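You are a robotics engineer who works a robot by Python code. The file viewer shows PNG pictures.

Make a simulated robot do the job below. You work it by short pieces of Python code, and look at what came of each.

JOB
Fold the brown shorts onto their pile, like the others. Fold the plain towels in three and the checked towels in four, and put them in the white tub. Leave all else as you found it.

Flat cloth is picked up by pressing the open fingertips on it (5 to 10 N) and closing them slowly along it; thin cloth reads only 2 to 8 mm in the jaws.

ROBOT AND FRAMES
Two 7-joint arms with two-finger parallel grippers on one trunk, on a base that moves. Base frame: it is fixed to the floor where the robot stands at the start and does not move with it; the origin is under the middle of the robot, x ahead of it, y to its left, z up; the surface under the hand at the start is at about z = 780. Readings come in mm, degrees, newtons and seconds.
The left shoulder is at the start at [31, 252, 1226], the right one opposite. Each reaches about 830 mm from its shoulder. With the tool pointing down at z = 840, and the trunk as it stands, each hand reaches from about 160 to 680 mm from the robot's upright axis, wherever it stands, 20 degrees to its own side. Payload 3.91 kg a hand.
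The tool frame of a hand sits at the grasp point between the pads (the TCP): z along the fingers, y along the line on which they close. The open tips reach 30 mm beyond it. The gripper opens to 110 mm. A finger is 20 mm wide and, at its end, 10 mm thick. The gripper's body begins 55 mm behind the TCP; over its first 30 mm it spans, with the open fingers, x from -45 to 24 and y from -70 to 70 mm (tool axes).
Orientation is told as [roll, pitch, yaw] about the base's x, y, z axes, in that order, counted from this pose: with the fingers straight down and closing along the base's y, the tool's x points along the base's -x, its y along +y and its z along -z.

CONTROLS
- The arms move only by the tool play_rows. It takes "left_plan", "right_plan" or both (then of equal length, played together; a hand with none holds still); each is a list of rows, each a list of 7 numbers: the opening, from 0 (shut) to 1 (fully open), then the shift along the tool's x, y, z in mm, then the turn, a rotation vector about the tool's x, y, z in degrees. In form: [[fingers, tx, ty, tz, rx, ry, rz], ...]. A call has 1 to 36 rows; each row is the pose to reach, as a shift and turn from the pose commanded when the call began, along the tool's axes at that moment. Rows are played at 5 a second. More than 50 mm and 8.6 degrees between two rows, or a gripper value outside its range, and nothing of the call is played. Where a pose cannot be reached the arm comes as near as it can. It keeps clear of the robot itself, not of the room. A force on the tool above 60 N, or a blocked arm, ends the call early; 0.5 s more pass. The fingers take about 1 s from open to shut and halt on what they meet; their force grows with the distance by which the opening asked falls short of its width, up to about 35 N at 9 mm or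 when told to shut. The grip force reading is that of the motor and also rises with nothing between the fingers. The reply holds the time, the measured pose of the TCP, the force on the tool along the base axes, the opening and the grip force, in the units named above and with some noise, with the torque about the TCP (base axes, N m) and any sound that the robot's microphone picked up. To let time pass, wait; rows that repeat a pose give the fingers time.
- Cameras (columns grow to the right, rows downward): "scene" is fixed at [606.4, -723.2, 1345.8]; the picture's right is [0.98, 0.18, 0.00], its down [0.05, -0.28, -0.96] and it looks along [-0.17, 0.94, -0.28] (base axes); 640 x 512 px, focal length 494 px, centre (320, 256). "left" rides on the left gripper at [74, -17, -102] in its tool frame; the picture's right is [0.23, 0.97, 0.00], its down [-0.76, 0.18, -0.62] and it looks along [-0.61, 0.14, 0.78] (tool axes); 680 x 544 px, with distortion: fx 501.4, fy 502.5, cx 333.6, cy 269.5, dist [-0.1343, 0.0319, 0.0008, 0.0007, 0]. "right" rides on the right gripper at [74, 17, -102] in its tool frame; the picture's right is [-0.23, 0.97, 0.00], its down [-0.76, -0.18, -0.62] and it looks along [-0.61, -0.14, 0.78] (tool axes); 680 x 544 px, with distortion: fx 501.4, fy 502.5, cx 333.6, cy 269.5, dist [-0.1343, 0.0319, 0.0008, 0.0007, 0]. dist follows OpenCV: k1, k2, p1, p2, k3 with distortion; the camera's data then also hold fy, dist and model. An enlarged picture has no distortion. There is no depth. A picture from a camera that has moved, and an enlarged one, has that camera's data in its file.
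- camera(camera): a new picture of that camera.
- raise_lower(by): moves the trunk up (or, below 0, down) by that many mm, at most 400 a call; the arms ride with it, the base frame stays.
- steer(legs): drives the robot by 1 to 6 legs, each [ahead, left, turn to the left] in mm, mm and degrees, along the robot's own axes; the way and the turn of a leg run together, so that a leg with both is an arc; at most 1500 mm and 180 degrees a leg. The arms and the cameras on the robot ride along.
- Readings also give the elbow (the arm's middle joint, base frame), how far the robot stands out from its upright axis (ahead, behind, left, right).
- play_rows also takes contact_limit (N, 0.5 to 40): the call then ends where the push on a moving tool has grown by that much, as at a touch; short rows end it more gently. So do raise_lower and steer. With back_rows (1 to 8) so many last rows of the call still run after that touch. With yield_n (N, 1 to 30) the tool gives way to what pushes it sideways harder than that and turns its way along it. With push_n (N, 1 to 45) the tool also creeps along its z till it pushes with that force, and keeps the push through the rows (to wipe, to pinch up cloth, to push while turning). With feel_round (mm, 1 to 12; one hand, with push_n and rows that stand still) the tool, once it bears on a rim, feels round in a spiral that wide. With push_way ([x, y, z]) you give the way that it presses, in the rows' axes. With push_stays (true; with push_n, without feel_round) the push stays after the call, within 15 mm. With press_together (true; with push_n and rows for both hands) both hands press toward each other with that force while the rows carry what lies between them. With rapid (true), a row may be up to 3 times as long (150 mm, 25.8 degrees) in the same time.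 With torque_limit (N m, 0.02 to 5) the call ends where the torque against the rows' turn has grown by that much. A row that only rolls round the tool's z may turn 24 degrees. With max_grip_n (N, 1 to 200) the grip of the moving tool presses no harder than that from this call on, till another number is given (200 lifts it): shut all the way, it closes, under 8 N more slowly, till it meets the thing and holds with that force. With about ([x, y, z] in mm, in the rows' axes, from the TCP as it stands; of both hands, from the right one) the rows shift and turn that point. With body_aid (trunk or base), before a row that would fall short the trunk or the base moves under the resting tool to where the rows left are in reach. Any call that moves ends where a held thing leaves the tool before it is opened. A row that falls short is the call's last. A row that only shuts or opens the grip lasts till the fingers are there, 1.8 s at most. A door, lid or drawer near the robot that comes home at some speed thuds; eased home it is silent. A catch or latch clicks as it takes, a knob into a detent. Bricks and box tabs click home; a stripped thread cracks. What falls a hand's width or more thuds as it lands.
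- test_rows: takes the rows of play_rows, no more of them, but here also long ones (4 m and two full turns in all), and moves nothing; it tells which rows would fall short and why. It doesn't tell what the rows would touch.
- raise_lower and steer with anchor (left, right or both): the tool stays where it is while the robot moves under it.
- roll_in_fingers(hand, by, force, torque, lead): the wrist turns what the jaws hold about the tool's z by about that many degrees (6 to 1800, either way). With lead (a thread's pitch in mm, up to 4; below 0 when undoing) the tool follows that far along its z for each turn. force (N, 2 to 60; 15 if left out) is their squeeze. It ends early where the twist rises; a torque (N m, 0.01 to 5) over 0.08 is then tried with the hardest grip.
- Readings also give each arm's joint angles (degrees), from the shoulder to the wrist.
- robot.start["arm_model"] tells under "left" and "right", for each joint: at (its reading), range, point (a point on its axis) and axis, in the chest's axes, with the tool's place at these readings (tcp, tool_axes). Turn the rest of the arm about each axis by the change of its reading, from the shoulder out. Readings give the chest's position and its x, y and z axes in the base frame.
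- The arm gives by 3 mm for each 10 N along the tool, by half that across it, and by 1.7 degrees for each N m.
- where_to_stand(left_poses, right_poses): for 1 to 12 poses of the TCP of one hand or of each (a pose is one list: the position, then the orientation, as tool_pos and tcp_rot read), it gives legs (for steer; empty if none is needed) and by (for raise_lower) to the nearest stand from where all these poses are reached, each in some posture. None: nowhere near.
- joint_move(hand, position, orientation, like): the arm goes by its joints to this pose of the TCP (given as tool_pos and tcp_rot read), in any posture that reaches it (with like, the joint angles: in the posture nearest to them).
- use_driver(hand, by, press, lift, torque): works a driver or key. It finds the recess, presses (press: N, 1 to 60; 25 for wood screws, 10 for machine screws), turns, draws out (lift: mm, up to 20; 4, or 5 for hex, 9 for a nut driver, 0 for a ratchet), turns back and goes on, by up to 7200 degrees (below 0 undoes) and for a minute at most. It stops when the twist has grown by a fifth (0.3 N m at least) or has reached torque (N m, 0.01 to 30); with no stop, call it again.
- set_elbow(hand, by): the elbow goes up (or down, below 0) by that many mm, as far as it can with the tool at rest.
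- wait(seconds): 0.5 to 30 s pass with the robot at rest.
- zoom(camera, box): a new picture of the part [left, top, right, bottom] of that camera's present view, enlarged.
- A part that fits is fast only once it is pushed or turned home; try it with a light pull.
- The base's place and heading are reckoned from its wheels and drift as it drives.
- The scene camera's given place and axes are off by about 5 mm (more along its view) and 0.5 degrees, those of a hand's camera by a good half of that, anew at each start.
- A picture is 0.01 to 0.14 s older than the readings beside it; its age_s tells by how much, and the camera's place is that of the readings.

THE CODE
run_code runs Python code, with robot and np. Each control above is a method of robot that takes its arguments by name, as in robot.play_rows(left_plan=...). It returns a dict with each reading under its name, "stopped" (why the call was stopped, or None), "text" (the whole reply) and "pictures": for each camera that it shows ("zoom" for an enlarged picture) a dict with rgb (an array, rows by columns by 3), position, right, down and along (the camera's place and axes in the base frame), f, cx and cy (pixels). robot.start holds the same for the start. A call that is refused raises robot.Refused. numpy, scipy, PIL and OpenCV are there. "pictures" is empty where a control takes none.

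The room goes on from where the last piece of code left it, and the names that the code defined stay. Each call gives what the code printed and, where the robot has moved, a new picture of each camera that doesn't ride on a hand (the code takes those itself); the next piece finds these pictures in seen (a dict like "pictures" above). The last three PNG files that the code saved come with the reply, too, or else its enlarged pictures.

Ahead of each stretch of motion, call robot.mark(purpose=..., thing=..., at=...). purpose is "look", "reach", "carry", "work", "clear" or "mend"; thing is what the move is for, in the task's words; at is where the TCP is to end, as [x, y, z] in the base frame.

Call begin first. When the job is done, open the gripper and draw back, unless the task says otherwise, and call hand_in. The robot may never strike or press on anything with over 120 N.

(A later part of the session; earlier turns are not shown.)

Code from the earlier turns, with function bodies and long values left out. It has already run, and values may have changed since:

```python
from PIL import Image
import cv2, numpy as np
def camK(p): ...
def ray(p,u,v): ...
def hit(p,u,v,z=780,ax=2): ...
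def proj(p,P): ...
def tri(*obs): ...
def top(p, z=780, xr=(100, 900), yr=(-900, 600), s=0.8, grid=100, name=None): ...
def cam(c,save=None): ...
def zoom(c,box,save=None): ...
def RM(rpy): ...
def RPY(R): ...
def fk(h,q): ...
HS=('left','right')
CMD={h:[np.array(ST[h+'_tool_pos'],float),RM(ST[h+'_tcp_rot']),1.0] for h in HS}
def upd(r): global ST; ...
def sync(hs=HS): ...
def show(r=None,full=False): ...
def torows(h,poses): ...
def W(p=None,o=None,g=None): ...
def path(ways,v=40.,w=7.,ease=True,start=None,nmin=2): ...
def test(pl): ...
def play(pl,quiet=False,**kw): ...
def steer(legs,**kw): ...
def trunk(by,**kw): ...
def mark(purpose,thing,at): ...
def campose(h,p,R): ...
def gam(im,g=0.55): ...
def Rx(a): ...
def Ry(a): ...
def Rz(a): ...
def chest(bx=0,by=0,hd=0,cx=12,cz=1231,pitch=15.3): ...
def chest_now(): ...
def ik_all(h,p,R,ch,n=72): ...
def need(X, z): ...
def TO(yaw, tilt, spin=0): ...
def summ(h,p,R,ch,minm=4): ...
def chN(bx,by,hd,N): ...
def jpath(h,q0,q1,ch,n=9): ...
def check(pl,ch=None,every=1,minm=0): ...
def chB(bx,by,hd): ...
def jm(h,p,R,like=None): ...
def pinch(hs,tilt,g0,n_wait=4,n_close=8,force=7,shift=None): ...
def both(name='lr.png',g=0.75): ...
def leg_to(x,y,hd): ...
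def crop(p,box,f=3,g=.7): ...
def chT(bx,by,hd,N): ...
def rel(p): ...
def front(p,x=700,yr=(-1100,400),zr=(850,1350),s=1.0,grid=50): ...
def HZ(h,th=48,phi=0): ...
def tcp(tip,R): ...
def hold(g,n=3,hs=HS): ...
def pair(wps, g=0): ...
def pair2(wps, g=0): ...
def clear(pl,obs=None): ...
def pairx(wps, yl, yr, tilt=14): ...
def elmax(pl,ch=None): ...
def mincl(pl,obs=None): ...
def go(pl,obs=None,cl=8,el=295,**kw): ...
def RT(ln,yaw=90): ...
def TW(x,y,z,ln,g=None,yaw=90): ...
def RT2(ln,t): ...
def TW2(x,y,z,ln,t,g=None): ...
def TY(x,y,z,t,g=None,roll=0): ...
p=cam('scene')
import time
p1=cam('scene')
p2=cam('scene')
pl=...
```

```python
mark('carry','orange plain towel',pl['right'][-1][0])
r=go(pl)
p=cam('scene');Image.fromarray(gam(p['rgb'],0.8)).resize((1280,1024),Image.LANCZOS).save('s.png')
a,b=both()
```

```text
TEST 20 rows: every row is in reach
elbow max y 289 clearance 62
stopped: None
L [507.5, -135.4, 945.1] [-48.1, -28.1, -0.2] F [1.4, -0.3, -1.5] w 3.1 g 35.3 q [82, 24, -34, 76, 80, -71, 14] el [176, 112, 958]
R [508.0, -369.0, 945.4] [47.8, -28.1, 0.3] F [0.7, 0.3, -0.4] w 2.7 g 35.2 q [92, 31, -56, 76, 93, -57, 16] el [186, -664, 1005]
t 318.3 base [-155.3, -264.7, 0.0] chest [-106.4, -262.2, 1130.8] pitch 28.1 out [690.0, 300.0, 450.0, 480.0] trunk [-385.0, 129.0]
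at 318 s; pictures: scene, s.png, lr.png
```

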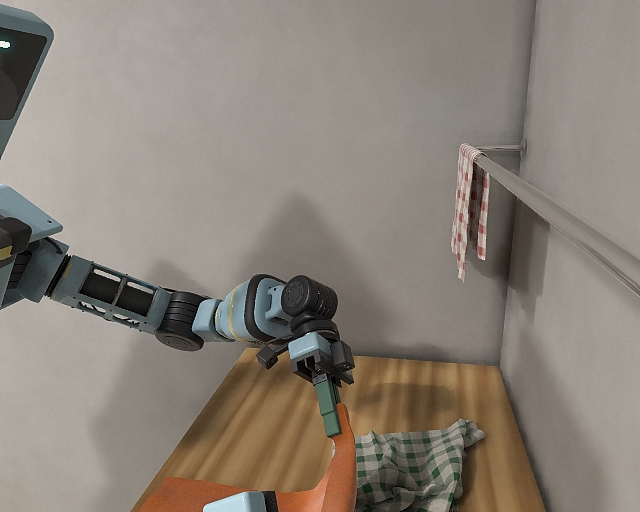

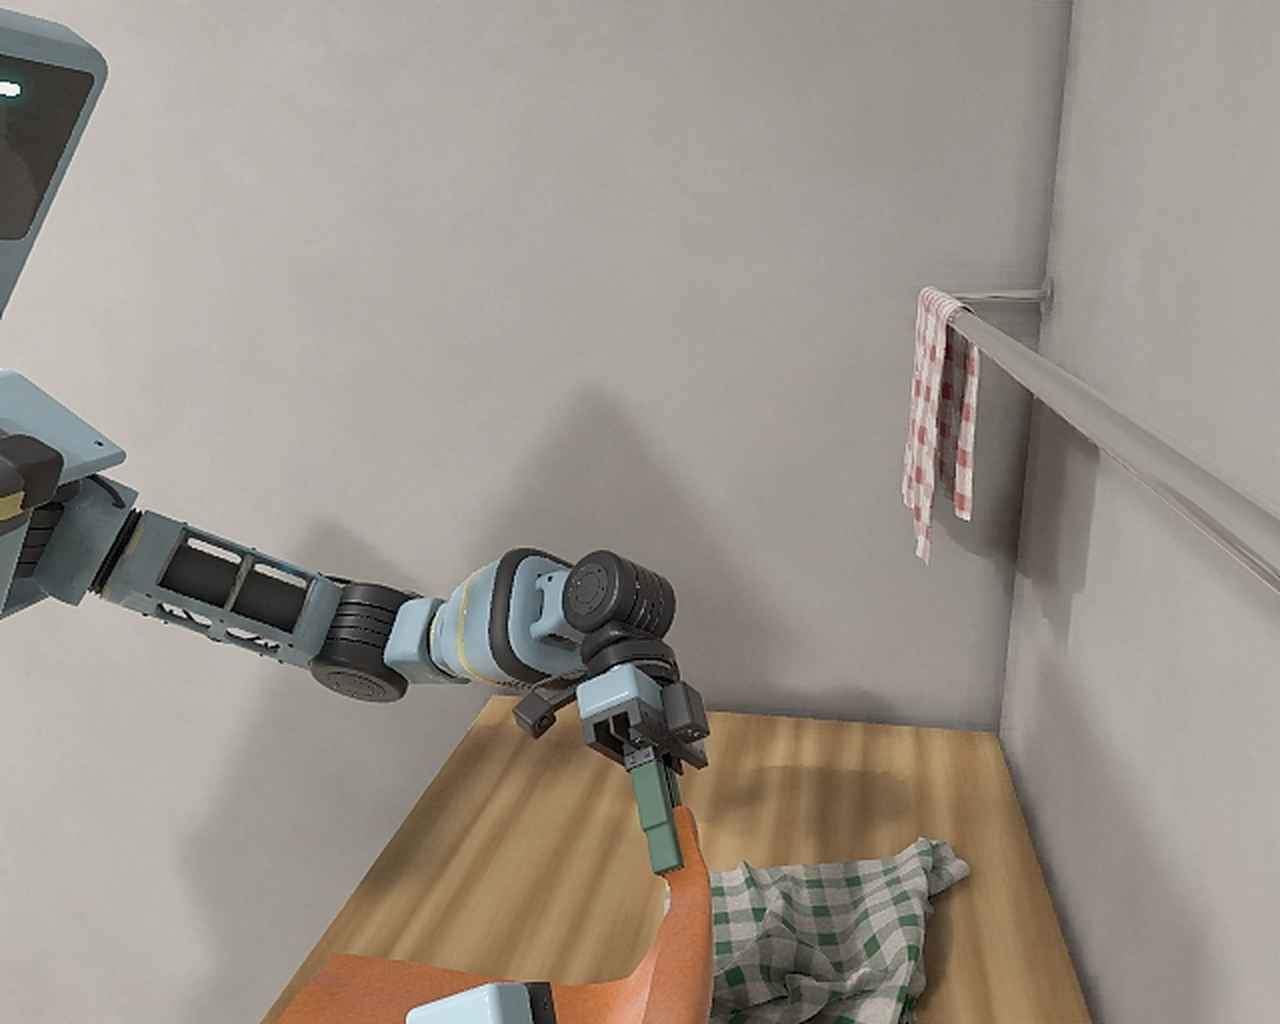

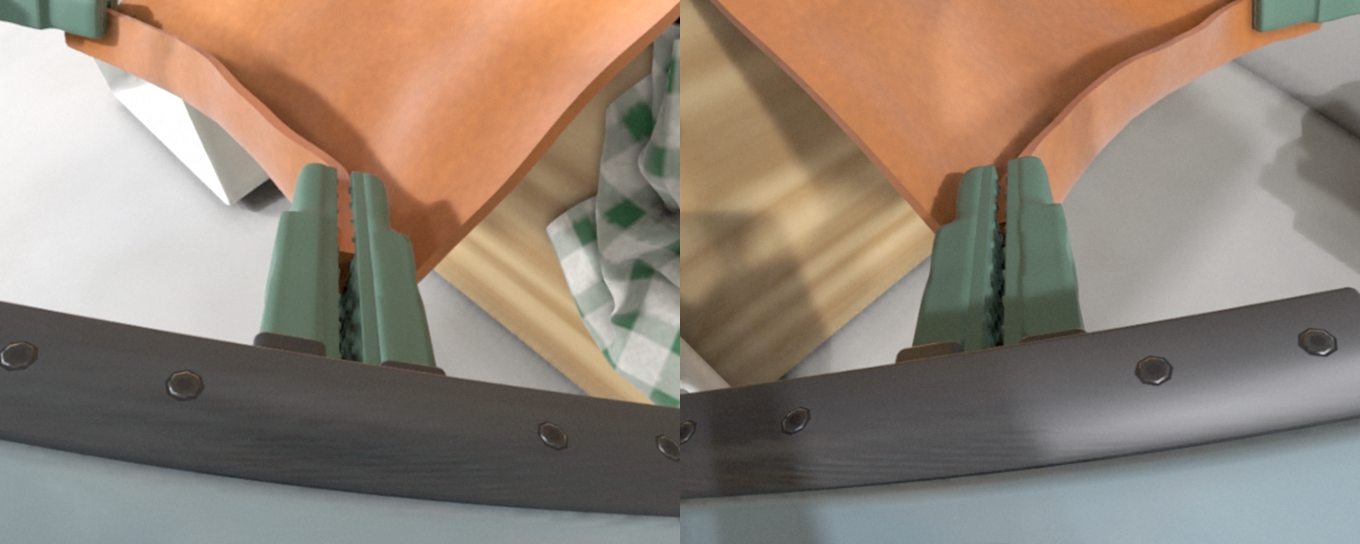

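```python
for uv in [(330,955),(280,1022),(630,980),(500,972)]:
    print(uv,hit(p,uv[0]/2,uv[1]/2,783).round())
print('table edge',hit(p,493/2,696/2,779).round(),hit(p,262/2,1022/2,779).round(),hit(p,320/2,940/2,779).round())
z=zoom('scene',[110,400,390,512])
im=top(a,785,(350,850),(-500,200),1.2);Image.fromarray(gam(im,0.8)).save('t.png')
```

```text
(330, 955) [ 244. -124.  783.]
(280, 1022) [ 241. -195.  783.]
(630, 980) [ 484. -107.  783.]
(500, 972) [ 383. -118.  783.]
table edge [225. 334. 779.] [ 225. -193.  779.] [ 225. -106.  779.]
at 318 s; pictures: t.png
```

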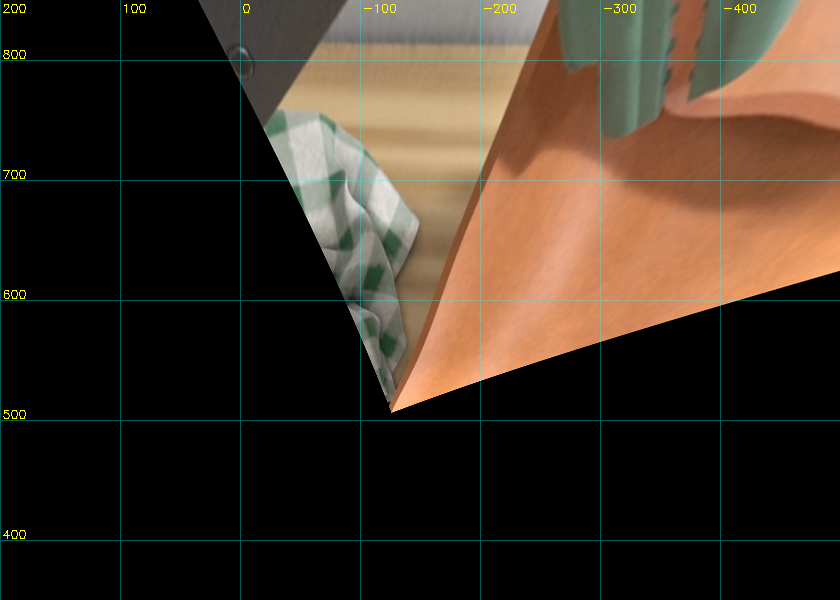

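```python
pl=path(pair2([(512,-156,-346,890,(42,70),(25,68)),(474,-157,-347,848,(38,78),(14,72)),(426,-157,-347,799,(35,85),(12,75))]),v=18)
mark('work','orange plain towel',pl['right'][-1][0])
if go(pl):
    L60,R60=both(g=0.9)
    Zs=zoom('scene',[110,400,390,512]);Image.fromarray(gam(Zs['rgb'],.8)).save('z1.png')
```

```text
TEST 13 rows: every row is in reach
elbow max y 171 clearance 27
stopped: None
L [423.3, -139.9, 822.9] [-35.0, -5.2, -0.2] F [1.1, -0.2, -1.3] w 3.1 g 34.8 q [74, 27, -43, 83, 74, -80, 33] el [146, 121, 924]
R [418.7, -353.3, 827.1] [12.2, -15.1, 0.1] F [0.5, 0.0, 0.0] w 2.7 g 35.0 q [96, 29, -79, 92, 64, -73, 60] el [197, -649, 1012]
t 321.5 base [-155.3, -264.7, 0.0] chest [-106.5, -262.1, 1131.0] pitch 28.1 out [620.0, 300.0, 460.0, 450.0] trunk [-385.0, 129.0]
at 321 s; pictures: scene, lr.png, z1.png
```

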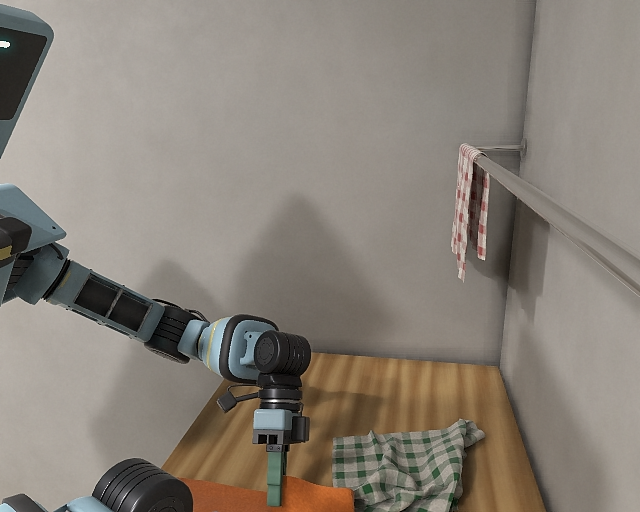

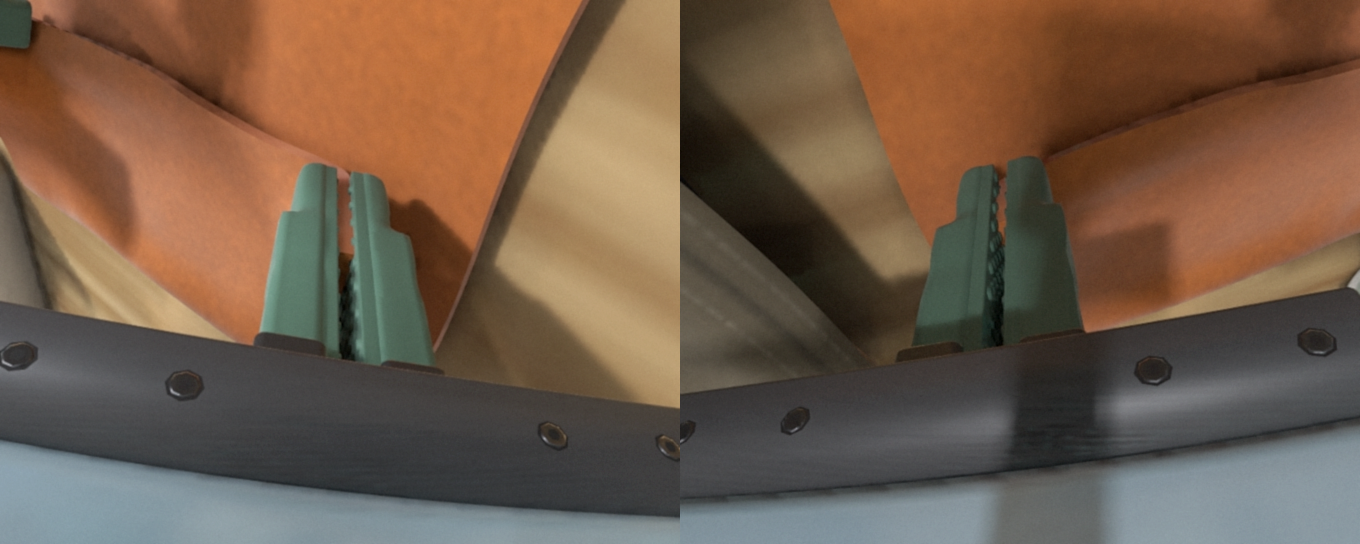

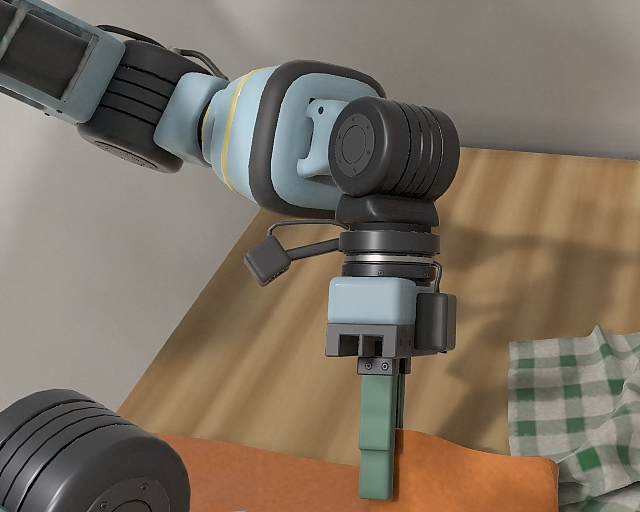

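```python
print(hit(Zs,557,465,798),hit(Zs,557,505,798),hit(Zs,160,434,783))
mark('clear','orange plain towel',[275,-365,935])
pL,RLc,_=CMD['left'];pR,RRc,_=CMD['right']
pl=path({'left':[W(pL+[0,-2,5],None,0.2),W(pL+[0,25,25],None,0.22),W(pL+[-30,35,85],None,0.3)],
         'right':[W(pR+[-1,2,3],None,0.2),W(pR+[-6,2,25],None,0.22),W(pR+[-40,8,85],None,0.3)]},v=20,ease=False)
pl_b=path({'left':[W([290,-125,925],TO(-88,12),0.4)],'right':[W([290,-362,925],TO(88,12),0.4)]},v=38,start={h:pl[h][-1] for h in HS})
al={h:pl[h]+pl_b[h] for h in HS}
if go(al):
    L61,R61=both(g=0.9)
    Image.fromarray(np.hstack([top(p,z=787,xr=(190,590),yr=(-420,-80),s=1.8,grid=50) for p in(L61,R61)])).save('t.png')
```

```text
[ 545.1 -116.   798. ] [ 549.  -149.6  798. ] [ 267.8 -120.8  783. ]
TEST 21 rows: every row is in reach
elbow max y 215 clearance 31
stopped: None
L [290.4, -125.1, 924.6] [0.0, -11.9, -88.1] F [1.0, -1.0, -1.6] w 43.5 g 0.0 q [90, 38, -58, 117, 80, -100, -17] el [164, 176, 1005]
R [290.0, -362.2, 925.1] [-0.1, -12.0, 87.9] F [0.7, 0.7, -0.6] w 43.2 g 0.0 q [106, 37, -78, 115, 86, -87, -11] el [190, -691, 1069]
t 326.3 base [-155.3, -264.7, 0.0] chest [-106.4, -262.2, 1130.3] pitch 28.2 out [500.0, 300.0, 510.0, 490.0] trunk [-385.0, 129.0]
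at 326 s; pictures: scene, lr.png, t.png
```

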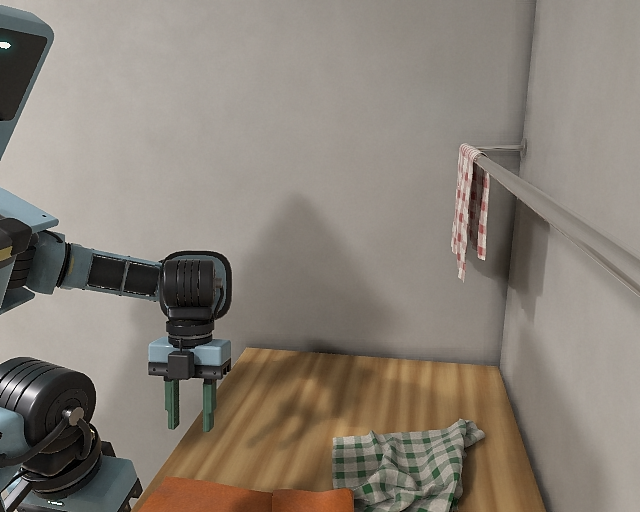

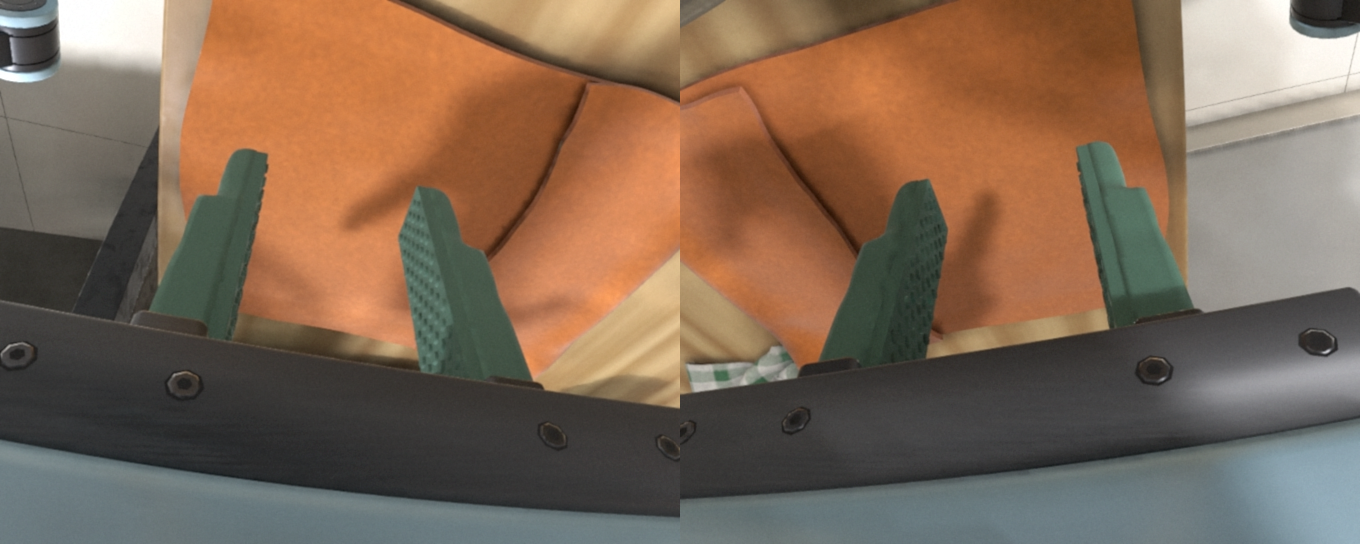

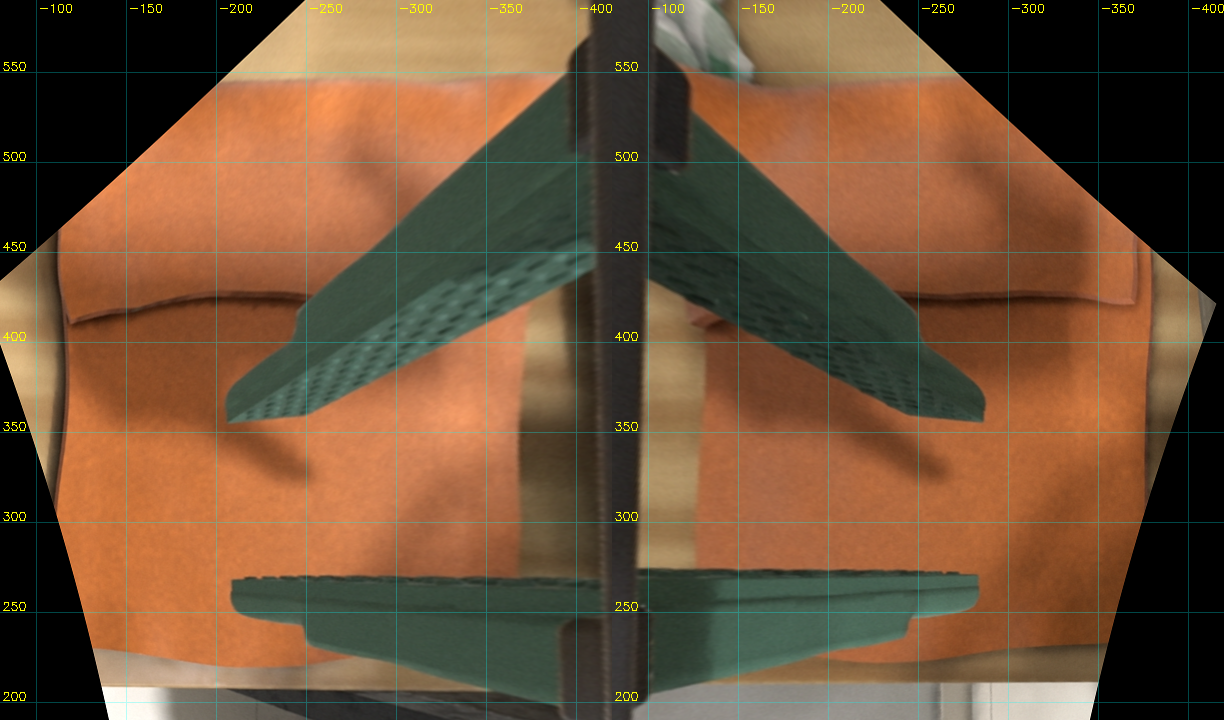

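```python
mark('reach','orange plain towel',[260,-335,815])
pl=path({'left':[W([262,-154,865],TO(-90,14),0.4),W([256,-160,824],TO(-90,14),0.4)],'right':[W([265,-340,865],TO(90,14),0.4),W([260,-334,824],TO(90,14),0.4)]},v=30)
if go(pl,quiet=True):
    mark('work','orange plain towel',[487,-334,833])
    pinch(['left','right'],14,0.4,n_wait=3,n_close=8,shift={'left':[16,0,0],'right':[16,0,0]})
    L62,R62=both(g=0.9)
```

```text
TEST 6 rows: every row is in reach
elbow max y 198 clearance 49
stopped: None
L [270.1, -160.7, 811.6] [0.0, -14.2, -90.2] F [-1.6, -1.4, 8.0] w 7.8 g 4.6 q [79, 36, -66, 115, 66, -88, -20] el [140, 161, 948]
R [274.4, -333.4, 814.8] [0.1, -14.2, 90.0] F [-2.2, 0.5, 6.7] w 7.1 g 3.9 q [95, 34, -85, 112, 73, -76, -13] el [183, -674, 1010]
t 330.7 base [-155.4, -264.7, 0.0] chest [-107.7, -262.1, 1130.3] pitch 28.1 out [490.0, 300.0, 500.0, 470.0] trunk [-385.0, 129.0]
at 331 s; pictures: scene, lr.png
```

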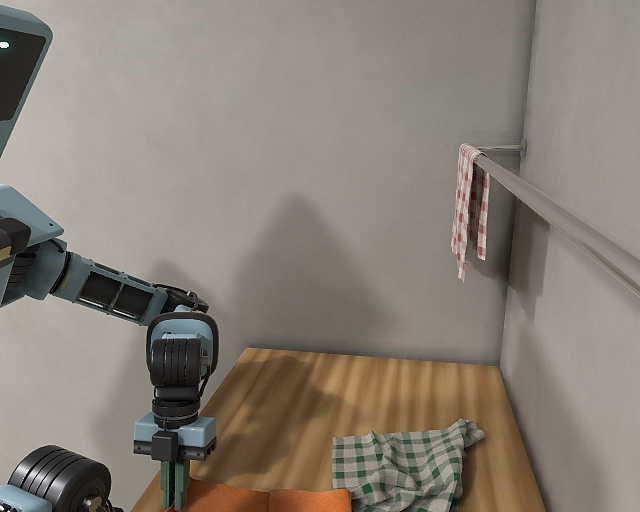

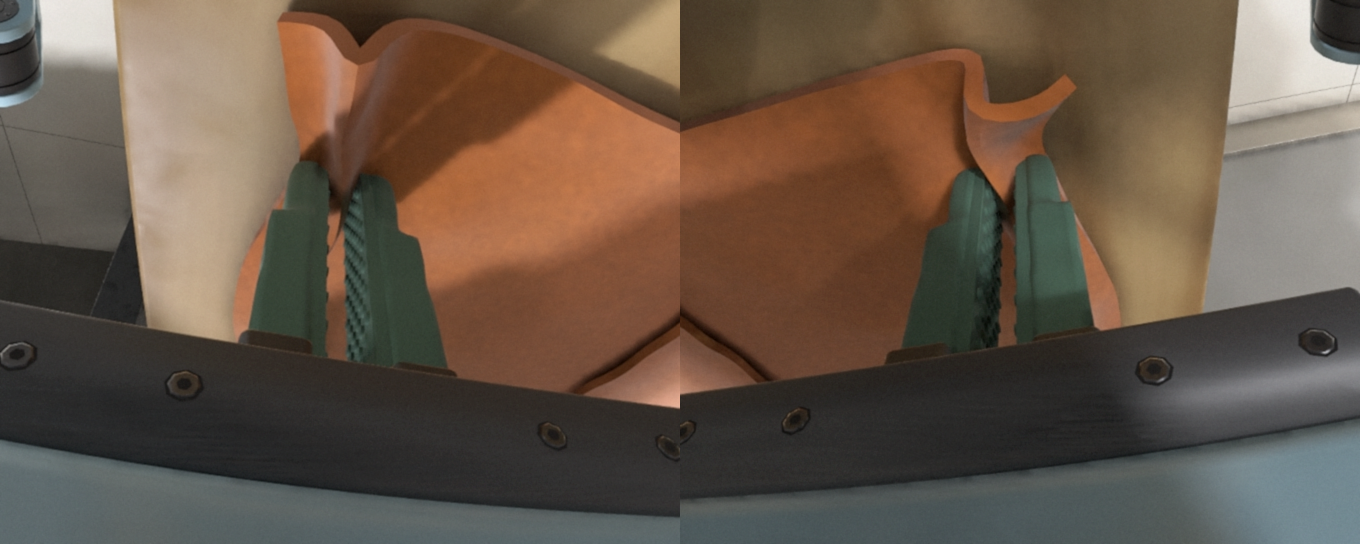

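```python
yl,yr=-167.5,-326.5
pl=path(pairx([(279,803,0,0),(324,850,0,0),(386,881,4,0),(454,850,12,0),(493,806,20,0)],yl,yr),v=20)
if go(pl):
    L63,R63=both(g=0.9)
    Zs=zoom('scene',[220,420,400,512]);Image.fromarray(gam(Zs['rgb'],.8)).save('z1.png')
```

```text
TEST 17 rows: left hand would fall short: row 15, 16, 17 (row 15: the arm is stretched; short by 4.0 mm and 0.0 degrees; the last pose is in reach with the trunk moved by -150.0 mm; with body_aid the robot looks for a place from which the rows are in reach)
right hand would fall short: row 15, 16, 17 (row 15: the arm is stretched; short by 9.0 mm and 1.0 degrees; the last pose is in reach with the trunk moved by -200.0 mm; with body_aid the robot looks for a place from which the rows are in reach)
elbow max y 176 clearance 1
NOT PLAYED
left clearance {'tub': (250, 15), 'pile': (223, 0), 'bodyz': (854, 16)}
right clearance {'tub': (1, 16), 'pile': (45, 0), 'bodyz': (854, 16)}
left outermost elbow y / joint margin: 176/29 170/34 152/44 115/42 48/36 X(d665) X(d674)
right outermost elbow y / joint margin: -675/32 -670/35 -653/46 -616/41 -547/33 X(d670) X(d679)
at 331 s; pictures: scene
```

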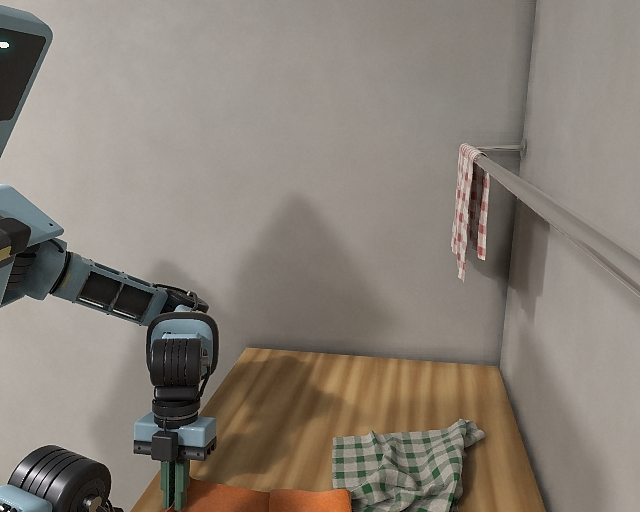

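```python
pl=path(pairx([(279,803,0,0),(305,838,0,0),(337,866,2,0)],yl,yr,tilt=12),v=20)
if go(pl,quiet=True):
    steer([[98,0,0]])
    t={h:CMD[h][0]+30*CMD[h][1][:,2] for h in HS};print(t)
    a_=pairx([(466,843,12,0)],yl,yr,tilt=9);b_=pairx([(493,806,20,0)],yl,yr,tilt=7)
    pl=path({h:a_[h]+b_[h] for h in HS},v=18)
    if go(pl,cl=5):
        L63,R63=both(g=0.9)
        Zs=zoom('scene',[220,420,400,512]);Image.fromarray(gam(Zs['rgb'],.8)).save('z1.png')
```

```text
TEST 8 rows: every row is in reach
elbow max y 173 clearance 46
stopped: None
L [439.4, -160.4, 891.7] [-2.0, -11.9, -89.4] F [1.7, -1.4, -1.0] w 4.1 g 34.2 q [90, 29, -61, 102, 75, -98, -25] el [285, 129, 993]
R [438.8, -332.8, 892.2] [1.8, -11.7, 89.8] F [0.5, 0.8, -0.6] w 4.1 g 35.0 q [104, 29, -79, 100, 84, -86, -20] el [308, -648, 1052]
t 334.4 base [-58.5, -259.1, -0.2] chest [-6.7, -261.6, 1130.2] pitch 28.2 out [560.0, 300.0, 470.0, 450.0] trunk [-385.0, 129.0]
{'left': array([ 438.4, -166.6,  862.4]), 'right': array([ 437.9, -326.7,  862.8])}
TEST 7 rows: every row is in reach
elbow max y 145 clearance 8
stopped: None
L [502.8, -163.7, 834.5] [-20.1, -6.5, -87.4] F [1.6, -1.1, -1.6] w 3.7 g 33.6 q [95, 14, -65, 61, 80, -104, -44] el [318, 42, 1002]
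R [502.5, -330.0, 834.4] [19.9, -6.8, 87.5] F [0.4, 0.8, -0.2] w 3.7 g 35.3 q [102, 12, -81, 58, 93, -96, -43] el [331, -553, 1036]
t 336.6 base [-58.1, -259.1, -0.2] chest [-7.2, -261.5, 1130.3] pitch 28.2 out [690.0, 300.0, 380.0, 360.0] trunk [-385.0, 129.0]
at 337 s; pictures: scene, lr.png, z1.png
```

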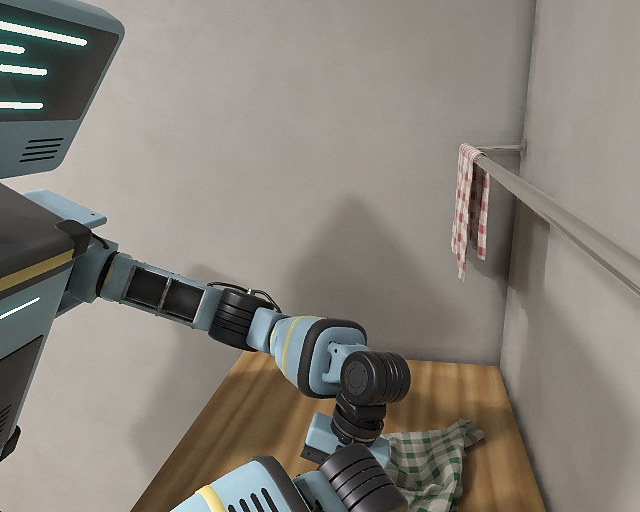

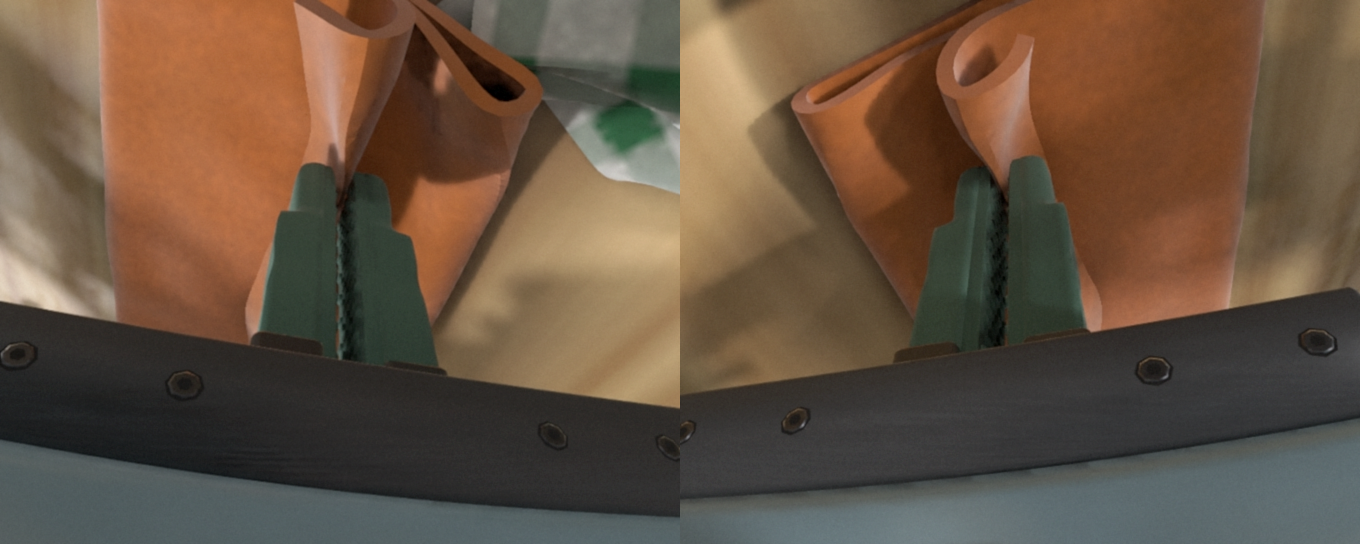

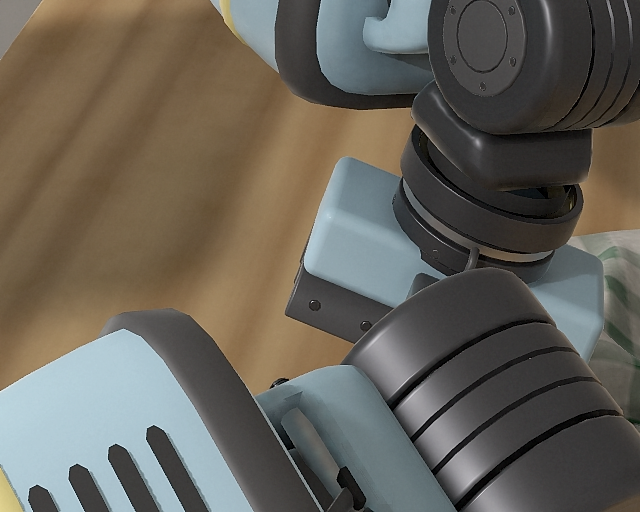

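```python
mark('clear','orange plain towel',[567,-330,880])
pl=path(pairx([(491,812,10,0.25),(490,808,0,0.6)],yl,yr,tilt=6),v=10,w=4,ease=False)
pl_b=path(pairx([(563,806,0,0.6),(567,850,0,0.6)],yl-3,yr,tilt=6),v=14,start={h:pl[h][-1] for h in HS})
pl_c=path({'left':[W([520,-130,915],TO(-90,8),0.6),W([470,-90,950],TO(-92,10),0.6)],'right':[W([530,-325,915],TO(80,6),0.6),W([475,-315,950],TO(70,8),0.55)]},v=32,start={h:pl_b[h][-1] for h in HS})
al={h:pl[h]+pl_b[h]+pl_c[h] for h in HS}
if go(al,cl=2):
    L64,R64=both(g=0.9)
    Image.fromarray(np.hstack([top(p,z=798,xr=(340,640),yr=(-420,-80),s=1.9,grid=50) for p in(L64,R64)])).save('t.png')
```

```text
TEST 24 rows: every row is in reach
elbow max y 185 clearance 14
stopped: None
L [468.8, -89.6, 950.2] [0.3, -9.7, -91.9] F [1.4, -0.9, -1.7] w 66.3 g 0.1 q [99, 36, -60, 99, 82, -102, -34] el [282, 167, 1039]
R [474.8, -314.7, 950.9] [-0.3, -8.1, 70.1] F [0.4, 0.3, -0.2] w 60.9 g 0.1 q [112, 22, -79, 92, 84, -91, -1] el [328, -613, 1092]
t 341.7 base [-58.1, -259.1, -0.2] chest [-7.1, -261.5, 1129.7] pitch 28.2 out [590.0, 300.0, 510.0, 420.0] trunk [-385.0, 129.0]
at 342 s; pictures: scene, lr.png, t.png
```

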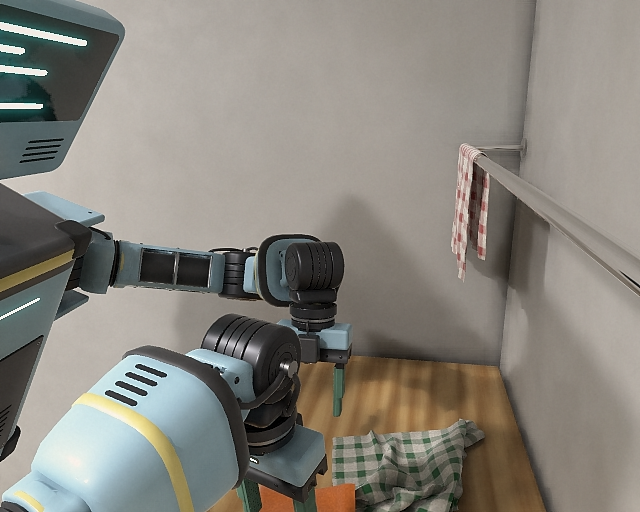

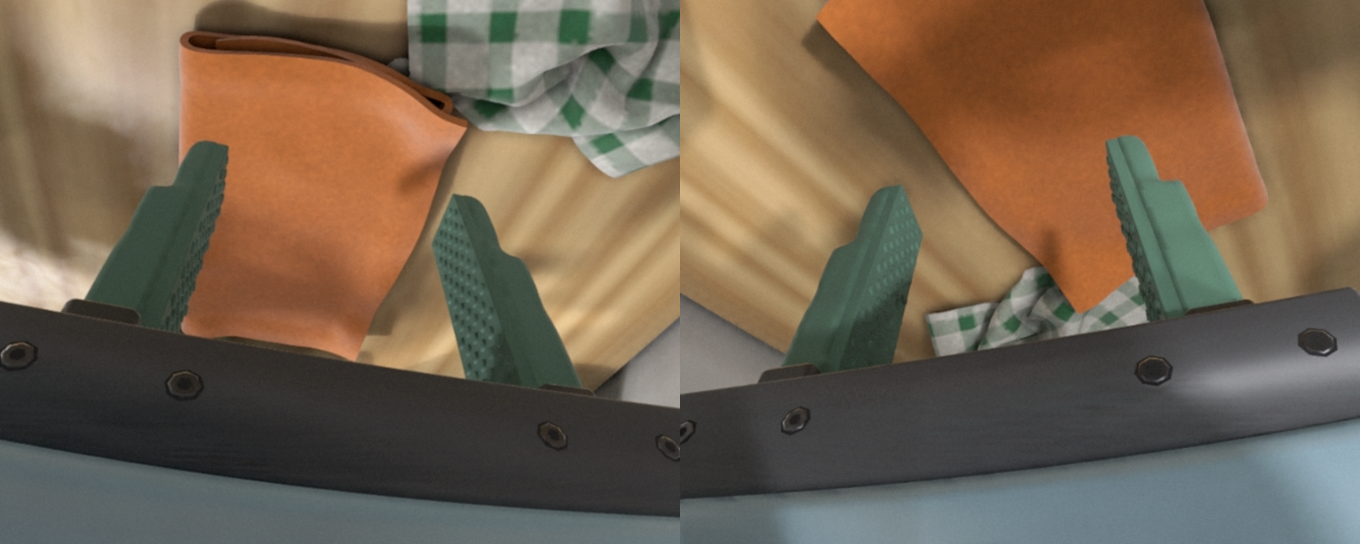

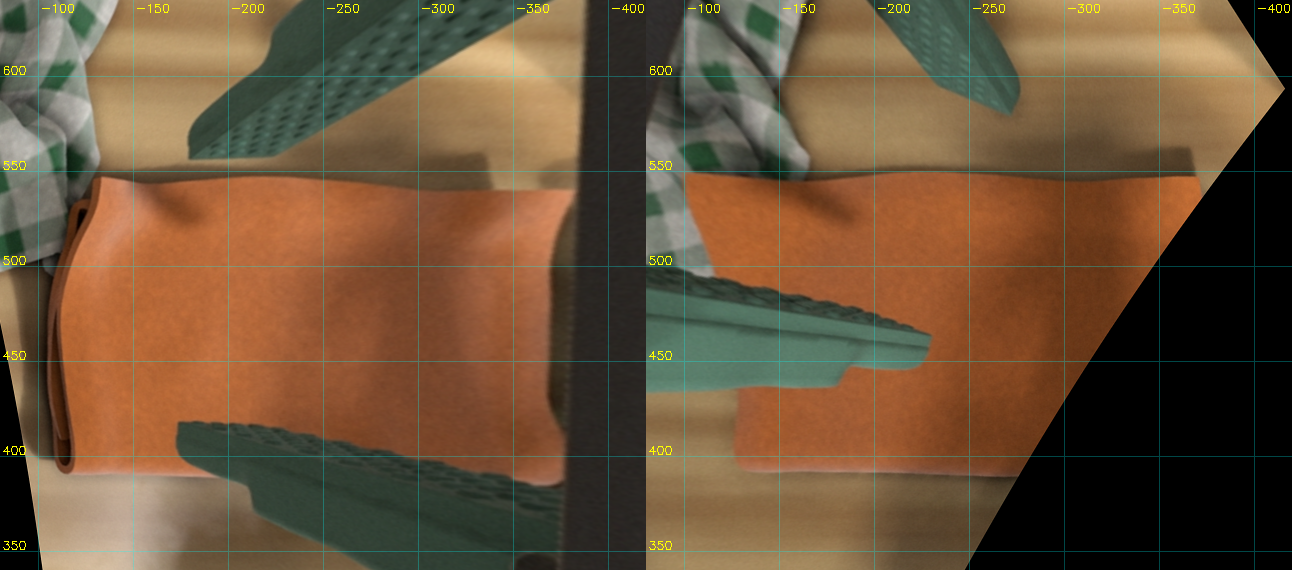

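```python
print(tri((L64,467,125),(R64,400,312)))
print(tri((L64,183,48),(R64,587,203)))
for z in(798,803,808): print(z,hit(L64,330,57,z),hit(L64,330,48,z-8),hit(R64,550,226,z))
Z=zoom('left',[160,0,500,180]);Image.fromarray(gam(Z['rgb'],.8)).save('z1.png')
Z2=zoom('right',[330,150,620,380]);Image.fromarray(gam(Z2['rgb'],.8)).save('z2.png')
Zs=zoom('scene',[310,400,500,512]);Image.fromarray(gam(Zs['rgb'],.8)).save('z3.png')
```

```text
(array([ 539.4, -121.7,  815.8]), [0.6, 0.6])
(array([ 391.7, -122.3,  790.9]), [0.8, 0.8])
798 [ 466.1 -109.6  798. ] [ 465.6 -108.5  790. ] [ 420.6 -123.9  798. ]
803 [ 465.8 -107.4  803. ] [ 465.3 -106.4  795. ] [ 420.8 -129.4  803. ]
808 [ 465.6 -105.1  808. ] [ 465.1 -104.2  800. ] [ 421.  -134.9  808. ]
at 342 s; pictures: z1.png, z2.png, z3.png
```

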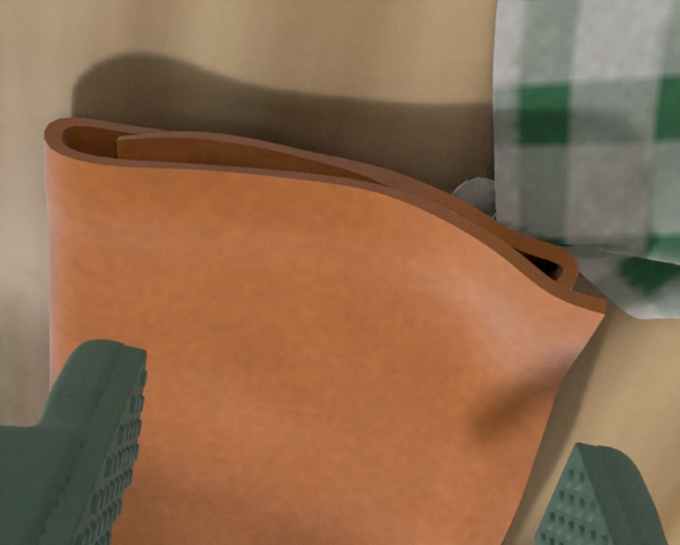

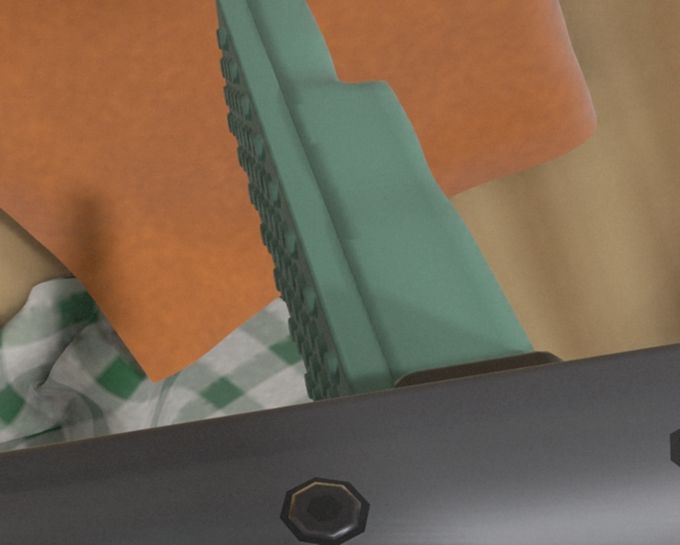

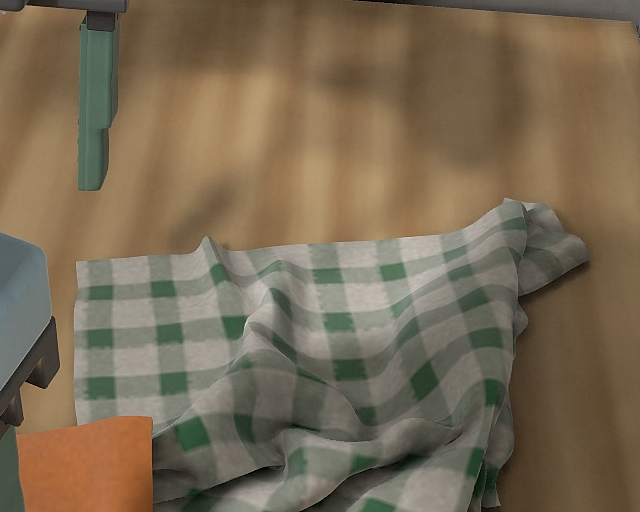

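```python
mark('reach','folded orange towel',[461,-153,835])
steer([[86,0,0]])
pl=path({'left':[W([565,10,975],TO(-90,8),0.5),W([580,75,990],TO(-90,5),0.45),W([585,85,995],TO(-90,5),0.45)],
         'right':[W(tcp([505,-235,890],TO(30,8)),TO(30,8),0.53),TY(466,-156,848,8,0.52),TY(465,-153,806,8,0.52)]},v=32)
check(pl,every=3)
if go(pl):
    L65,R65=both(g=0.9)
```

```text
stopped: None
L [554.7, -89.9, 950.3] [0.2, -9.7, -91.9] F [1.1, -1.3, -1.3] w 66.3 g 0.1 q [99, 36, -60, 99, 82, -102, -34] el [368, 167, 1039]
R [559.7, -315.1, 950.8] [-0.2, -8.1, 70.2] F [0.0, 0.0, -0.5] w 60.9 g 0.0 q [112, 22, -78, 92, 85, -91, -1] el [414, -613, 1092]
t 343.3 base [31.3, -266.0, -0.1] chest [77.9, -261.7, 1129.5] pitch 28.2 out [590.0, 300.0, 510.0, 420.0] trunk [-384.0, 130.0]
left outermost elbow y / joint margin: 189/36 212/37 228/32 239/30 243/30 242/29
right outermost elbow y / joint margin: -615/40 -596/40 -562/35 -506/27 -463/19 -461/19
TEST 15 rows: every row is in reach
elbow max y 243 clearance 105
stopped: None
L [585.6, 85.0, 994.6] [-0.1, -4.8, -90.2] F [1.1, -1.7, -1.3] w 49.6 g 0.0 q [108, 52, -64, 87, 87, -105, -56] el [322, 235, 1096]
R [461.1, -153.1, 834.9] [-0.1, -8.1, 0.0] F [0.7, -0.2, -0.2] w 57.5 g 0.1 q [101, -4, -89, 88, 64, -92, 91] el [411, -461, 1023]
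t 346.7 base [31.6, -266.0, -0.1] chest [78.7, -261.6, 1130.5] pitch 28.1 out [610.0, 300.0, 570.0, 310.0] trunk [-384.0, 130.0]
at 347 s; pictures: scene, lr.png
```

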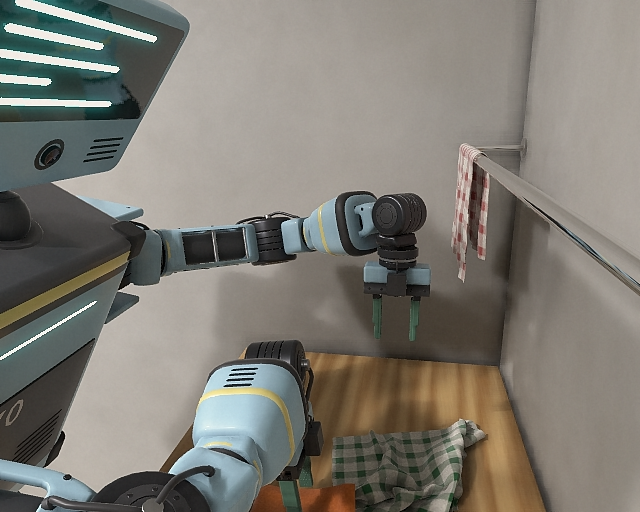

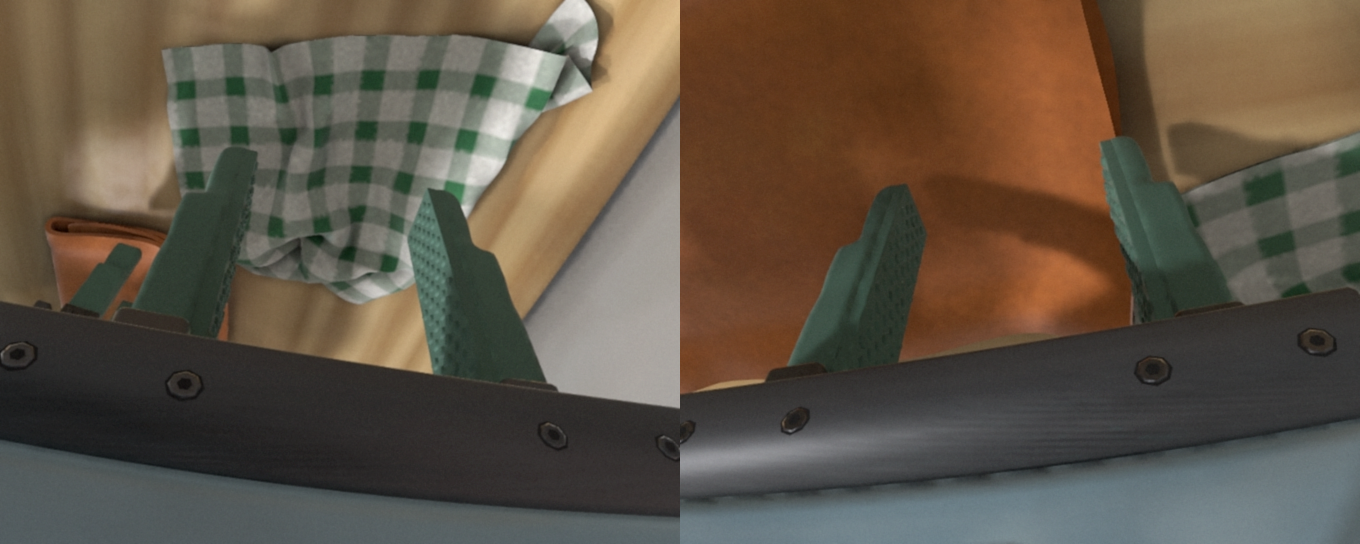

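```python
for z in(788,793,798): print(z,hit(R65,428,125,z),hit(R65,440,125,z-6),hit(R65,402,5,z),hit(R65,451,305,z))
print(proj(R65,np.array([[465,-124.4,806],[465,-124.4,793],[465,-114.4,793],[465,-114.4,785]])))
Z2=zoom('right',[340,60,560,236]);Image.fromarray(gam(Z2['rgb'],.7)).save('z2.png')
Z=zoom('left',[150,0,610,320]);Image.fromarray(gam(Z['rgb'],.8)).save('z1.png')
```

```text
788 [ 461.4 -120.7  788. ] [ 466.  -116.1  782. ] [ 423.2 -123.5  788. ] [ 553.1 -119.1  788. ]
793 [ 458.3 -121.2  793. ] [ 462.9 -116.8  787. ] [ 421.4 -123.9  793. ] [ 546.7 -119.7  793. ]
798 [ 455.1 -121.7  798. ] [ 459.7 -117.5  792. ] [ 419.7 -124.4  798. ] [ 540.2 -120.3  798. ]
[[426.9 170. ]
 [420.  145.7]
 [451.9 139.3]
 [446.8 125.9]]
at 347 s; pictures: z2.png, z1.png
```

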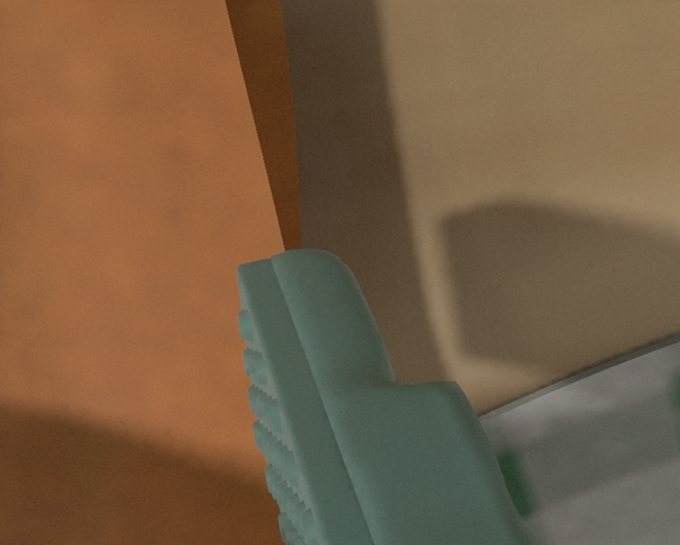

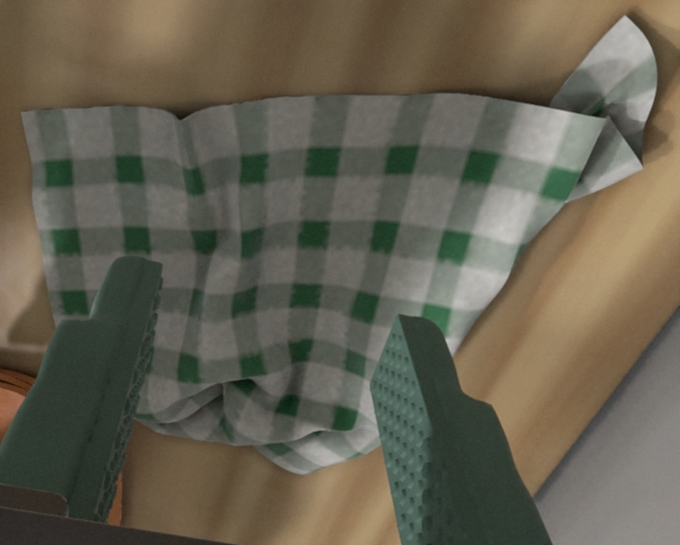

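```python
mark('carry','folded orange towel',[668,-535,845])
p,R,g0=CMD['right'];p=p+[0,-5,0]
rows=[(p,R,g0)]*5+[(p+[0,-10*(i+1)/8,0],R,g0*(1-(i+1)/8)) for i in range(8)]+[(p+[0,-10,0],R,0)]*2
play({'right':rows},push_n=8,push_way=(R.T@[0,0,-1]).tolist(),max_grip_n=14)
CMD['right'][1]=R
L66,R66=both(g=0.8)
```

```text
stopped: None
L [584.7, 85.1, 994.9] [0.0, -4.8, -90.2] F [1.0, -1.3, -0.9] w 49.6 g 0.0 q [108, 52, -64, 87, 87, -105, -56] el [322, 235, 1095]
R [461.5, -167.4, 819.5] [0.1, -8.1, 0.2] F [0.4, 1.3, 7.0] w 18.0 g 7.9 q [99, -1, -90, 89, 63, -91, 90] el [410, -475, 1013]
t 350.3 base [31.6, -266.0, -0.1] chest [78.2, -261.6, 1130.6] pitch 28.1 out [610.0, 300.0, 570.0, 310.0] trunk [-384.0, 130.0]
at 351 s; pictures: scene, lr.png
```

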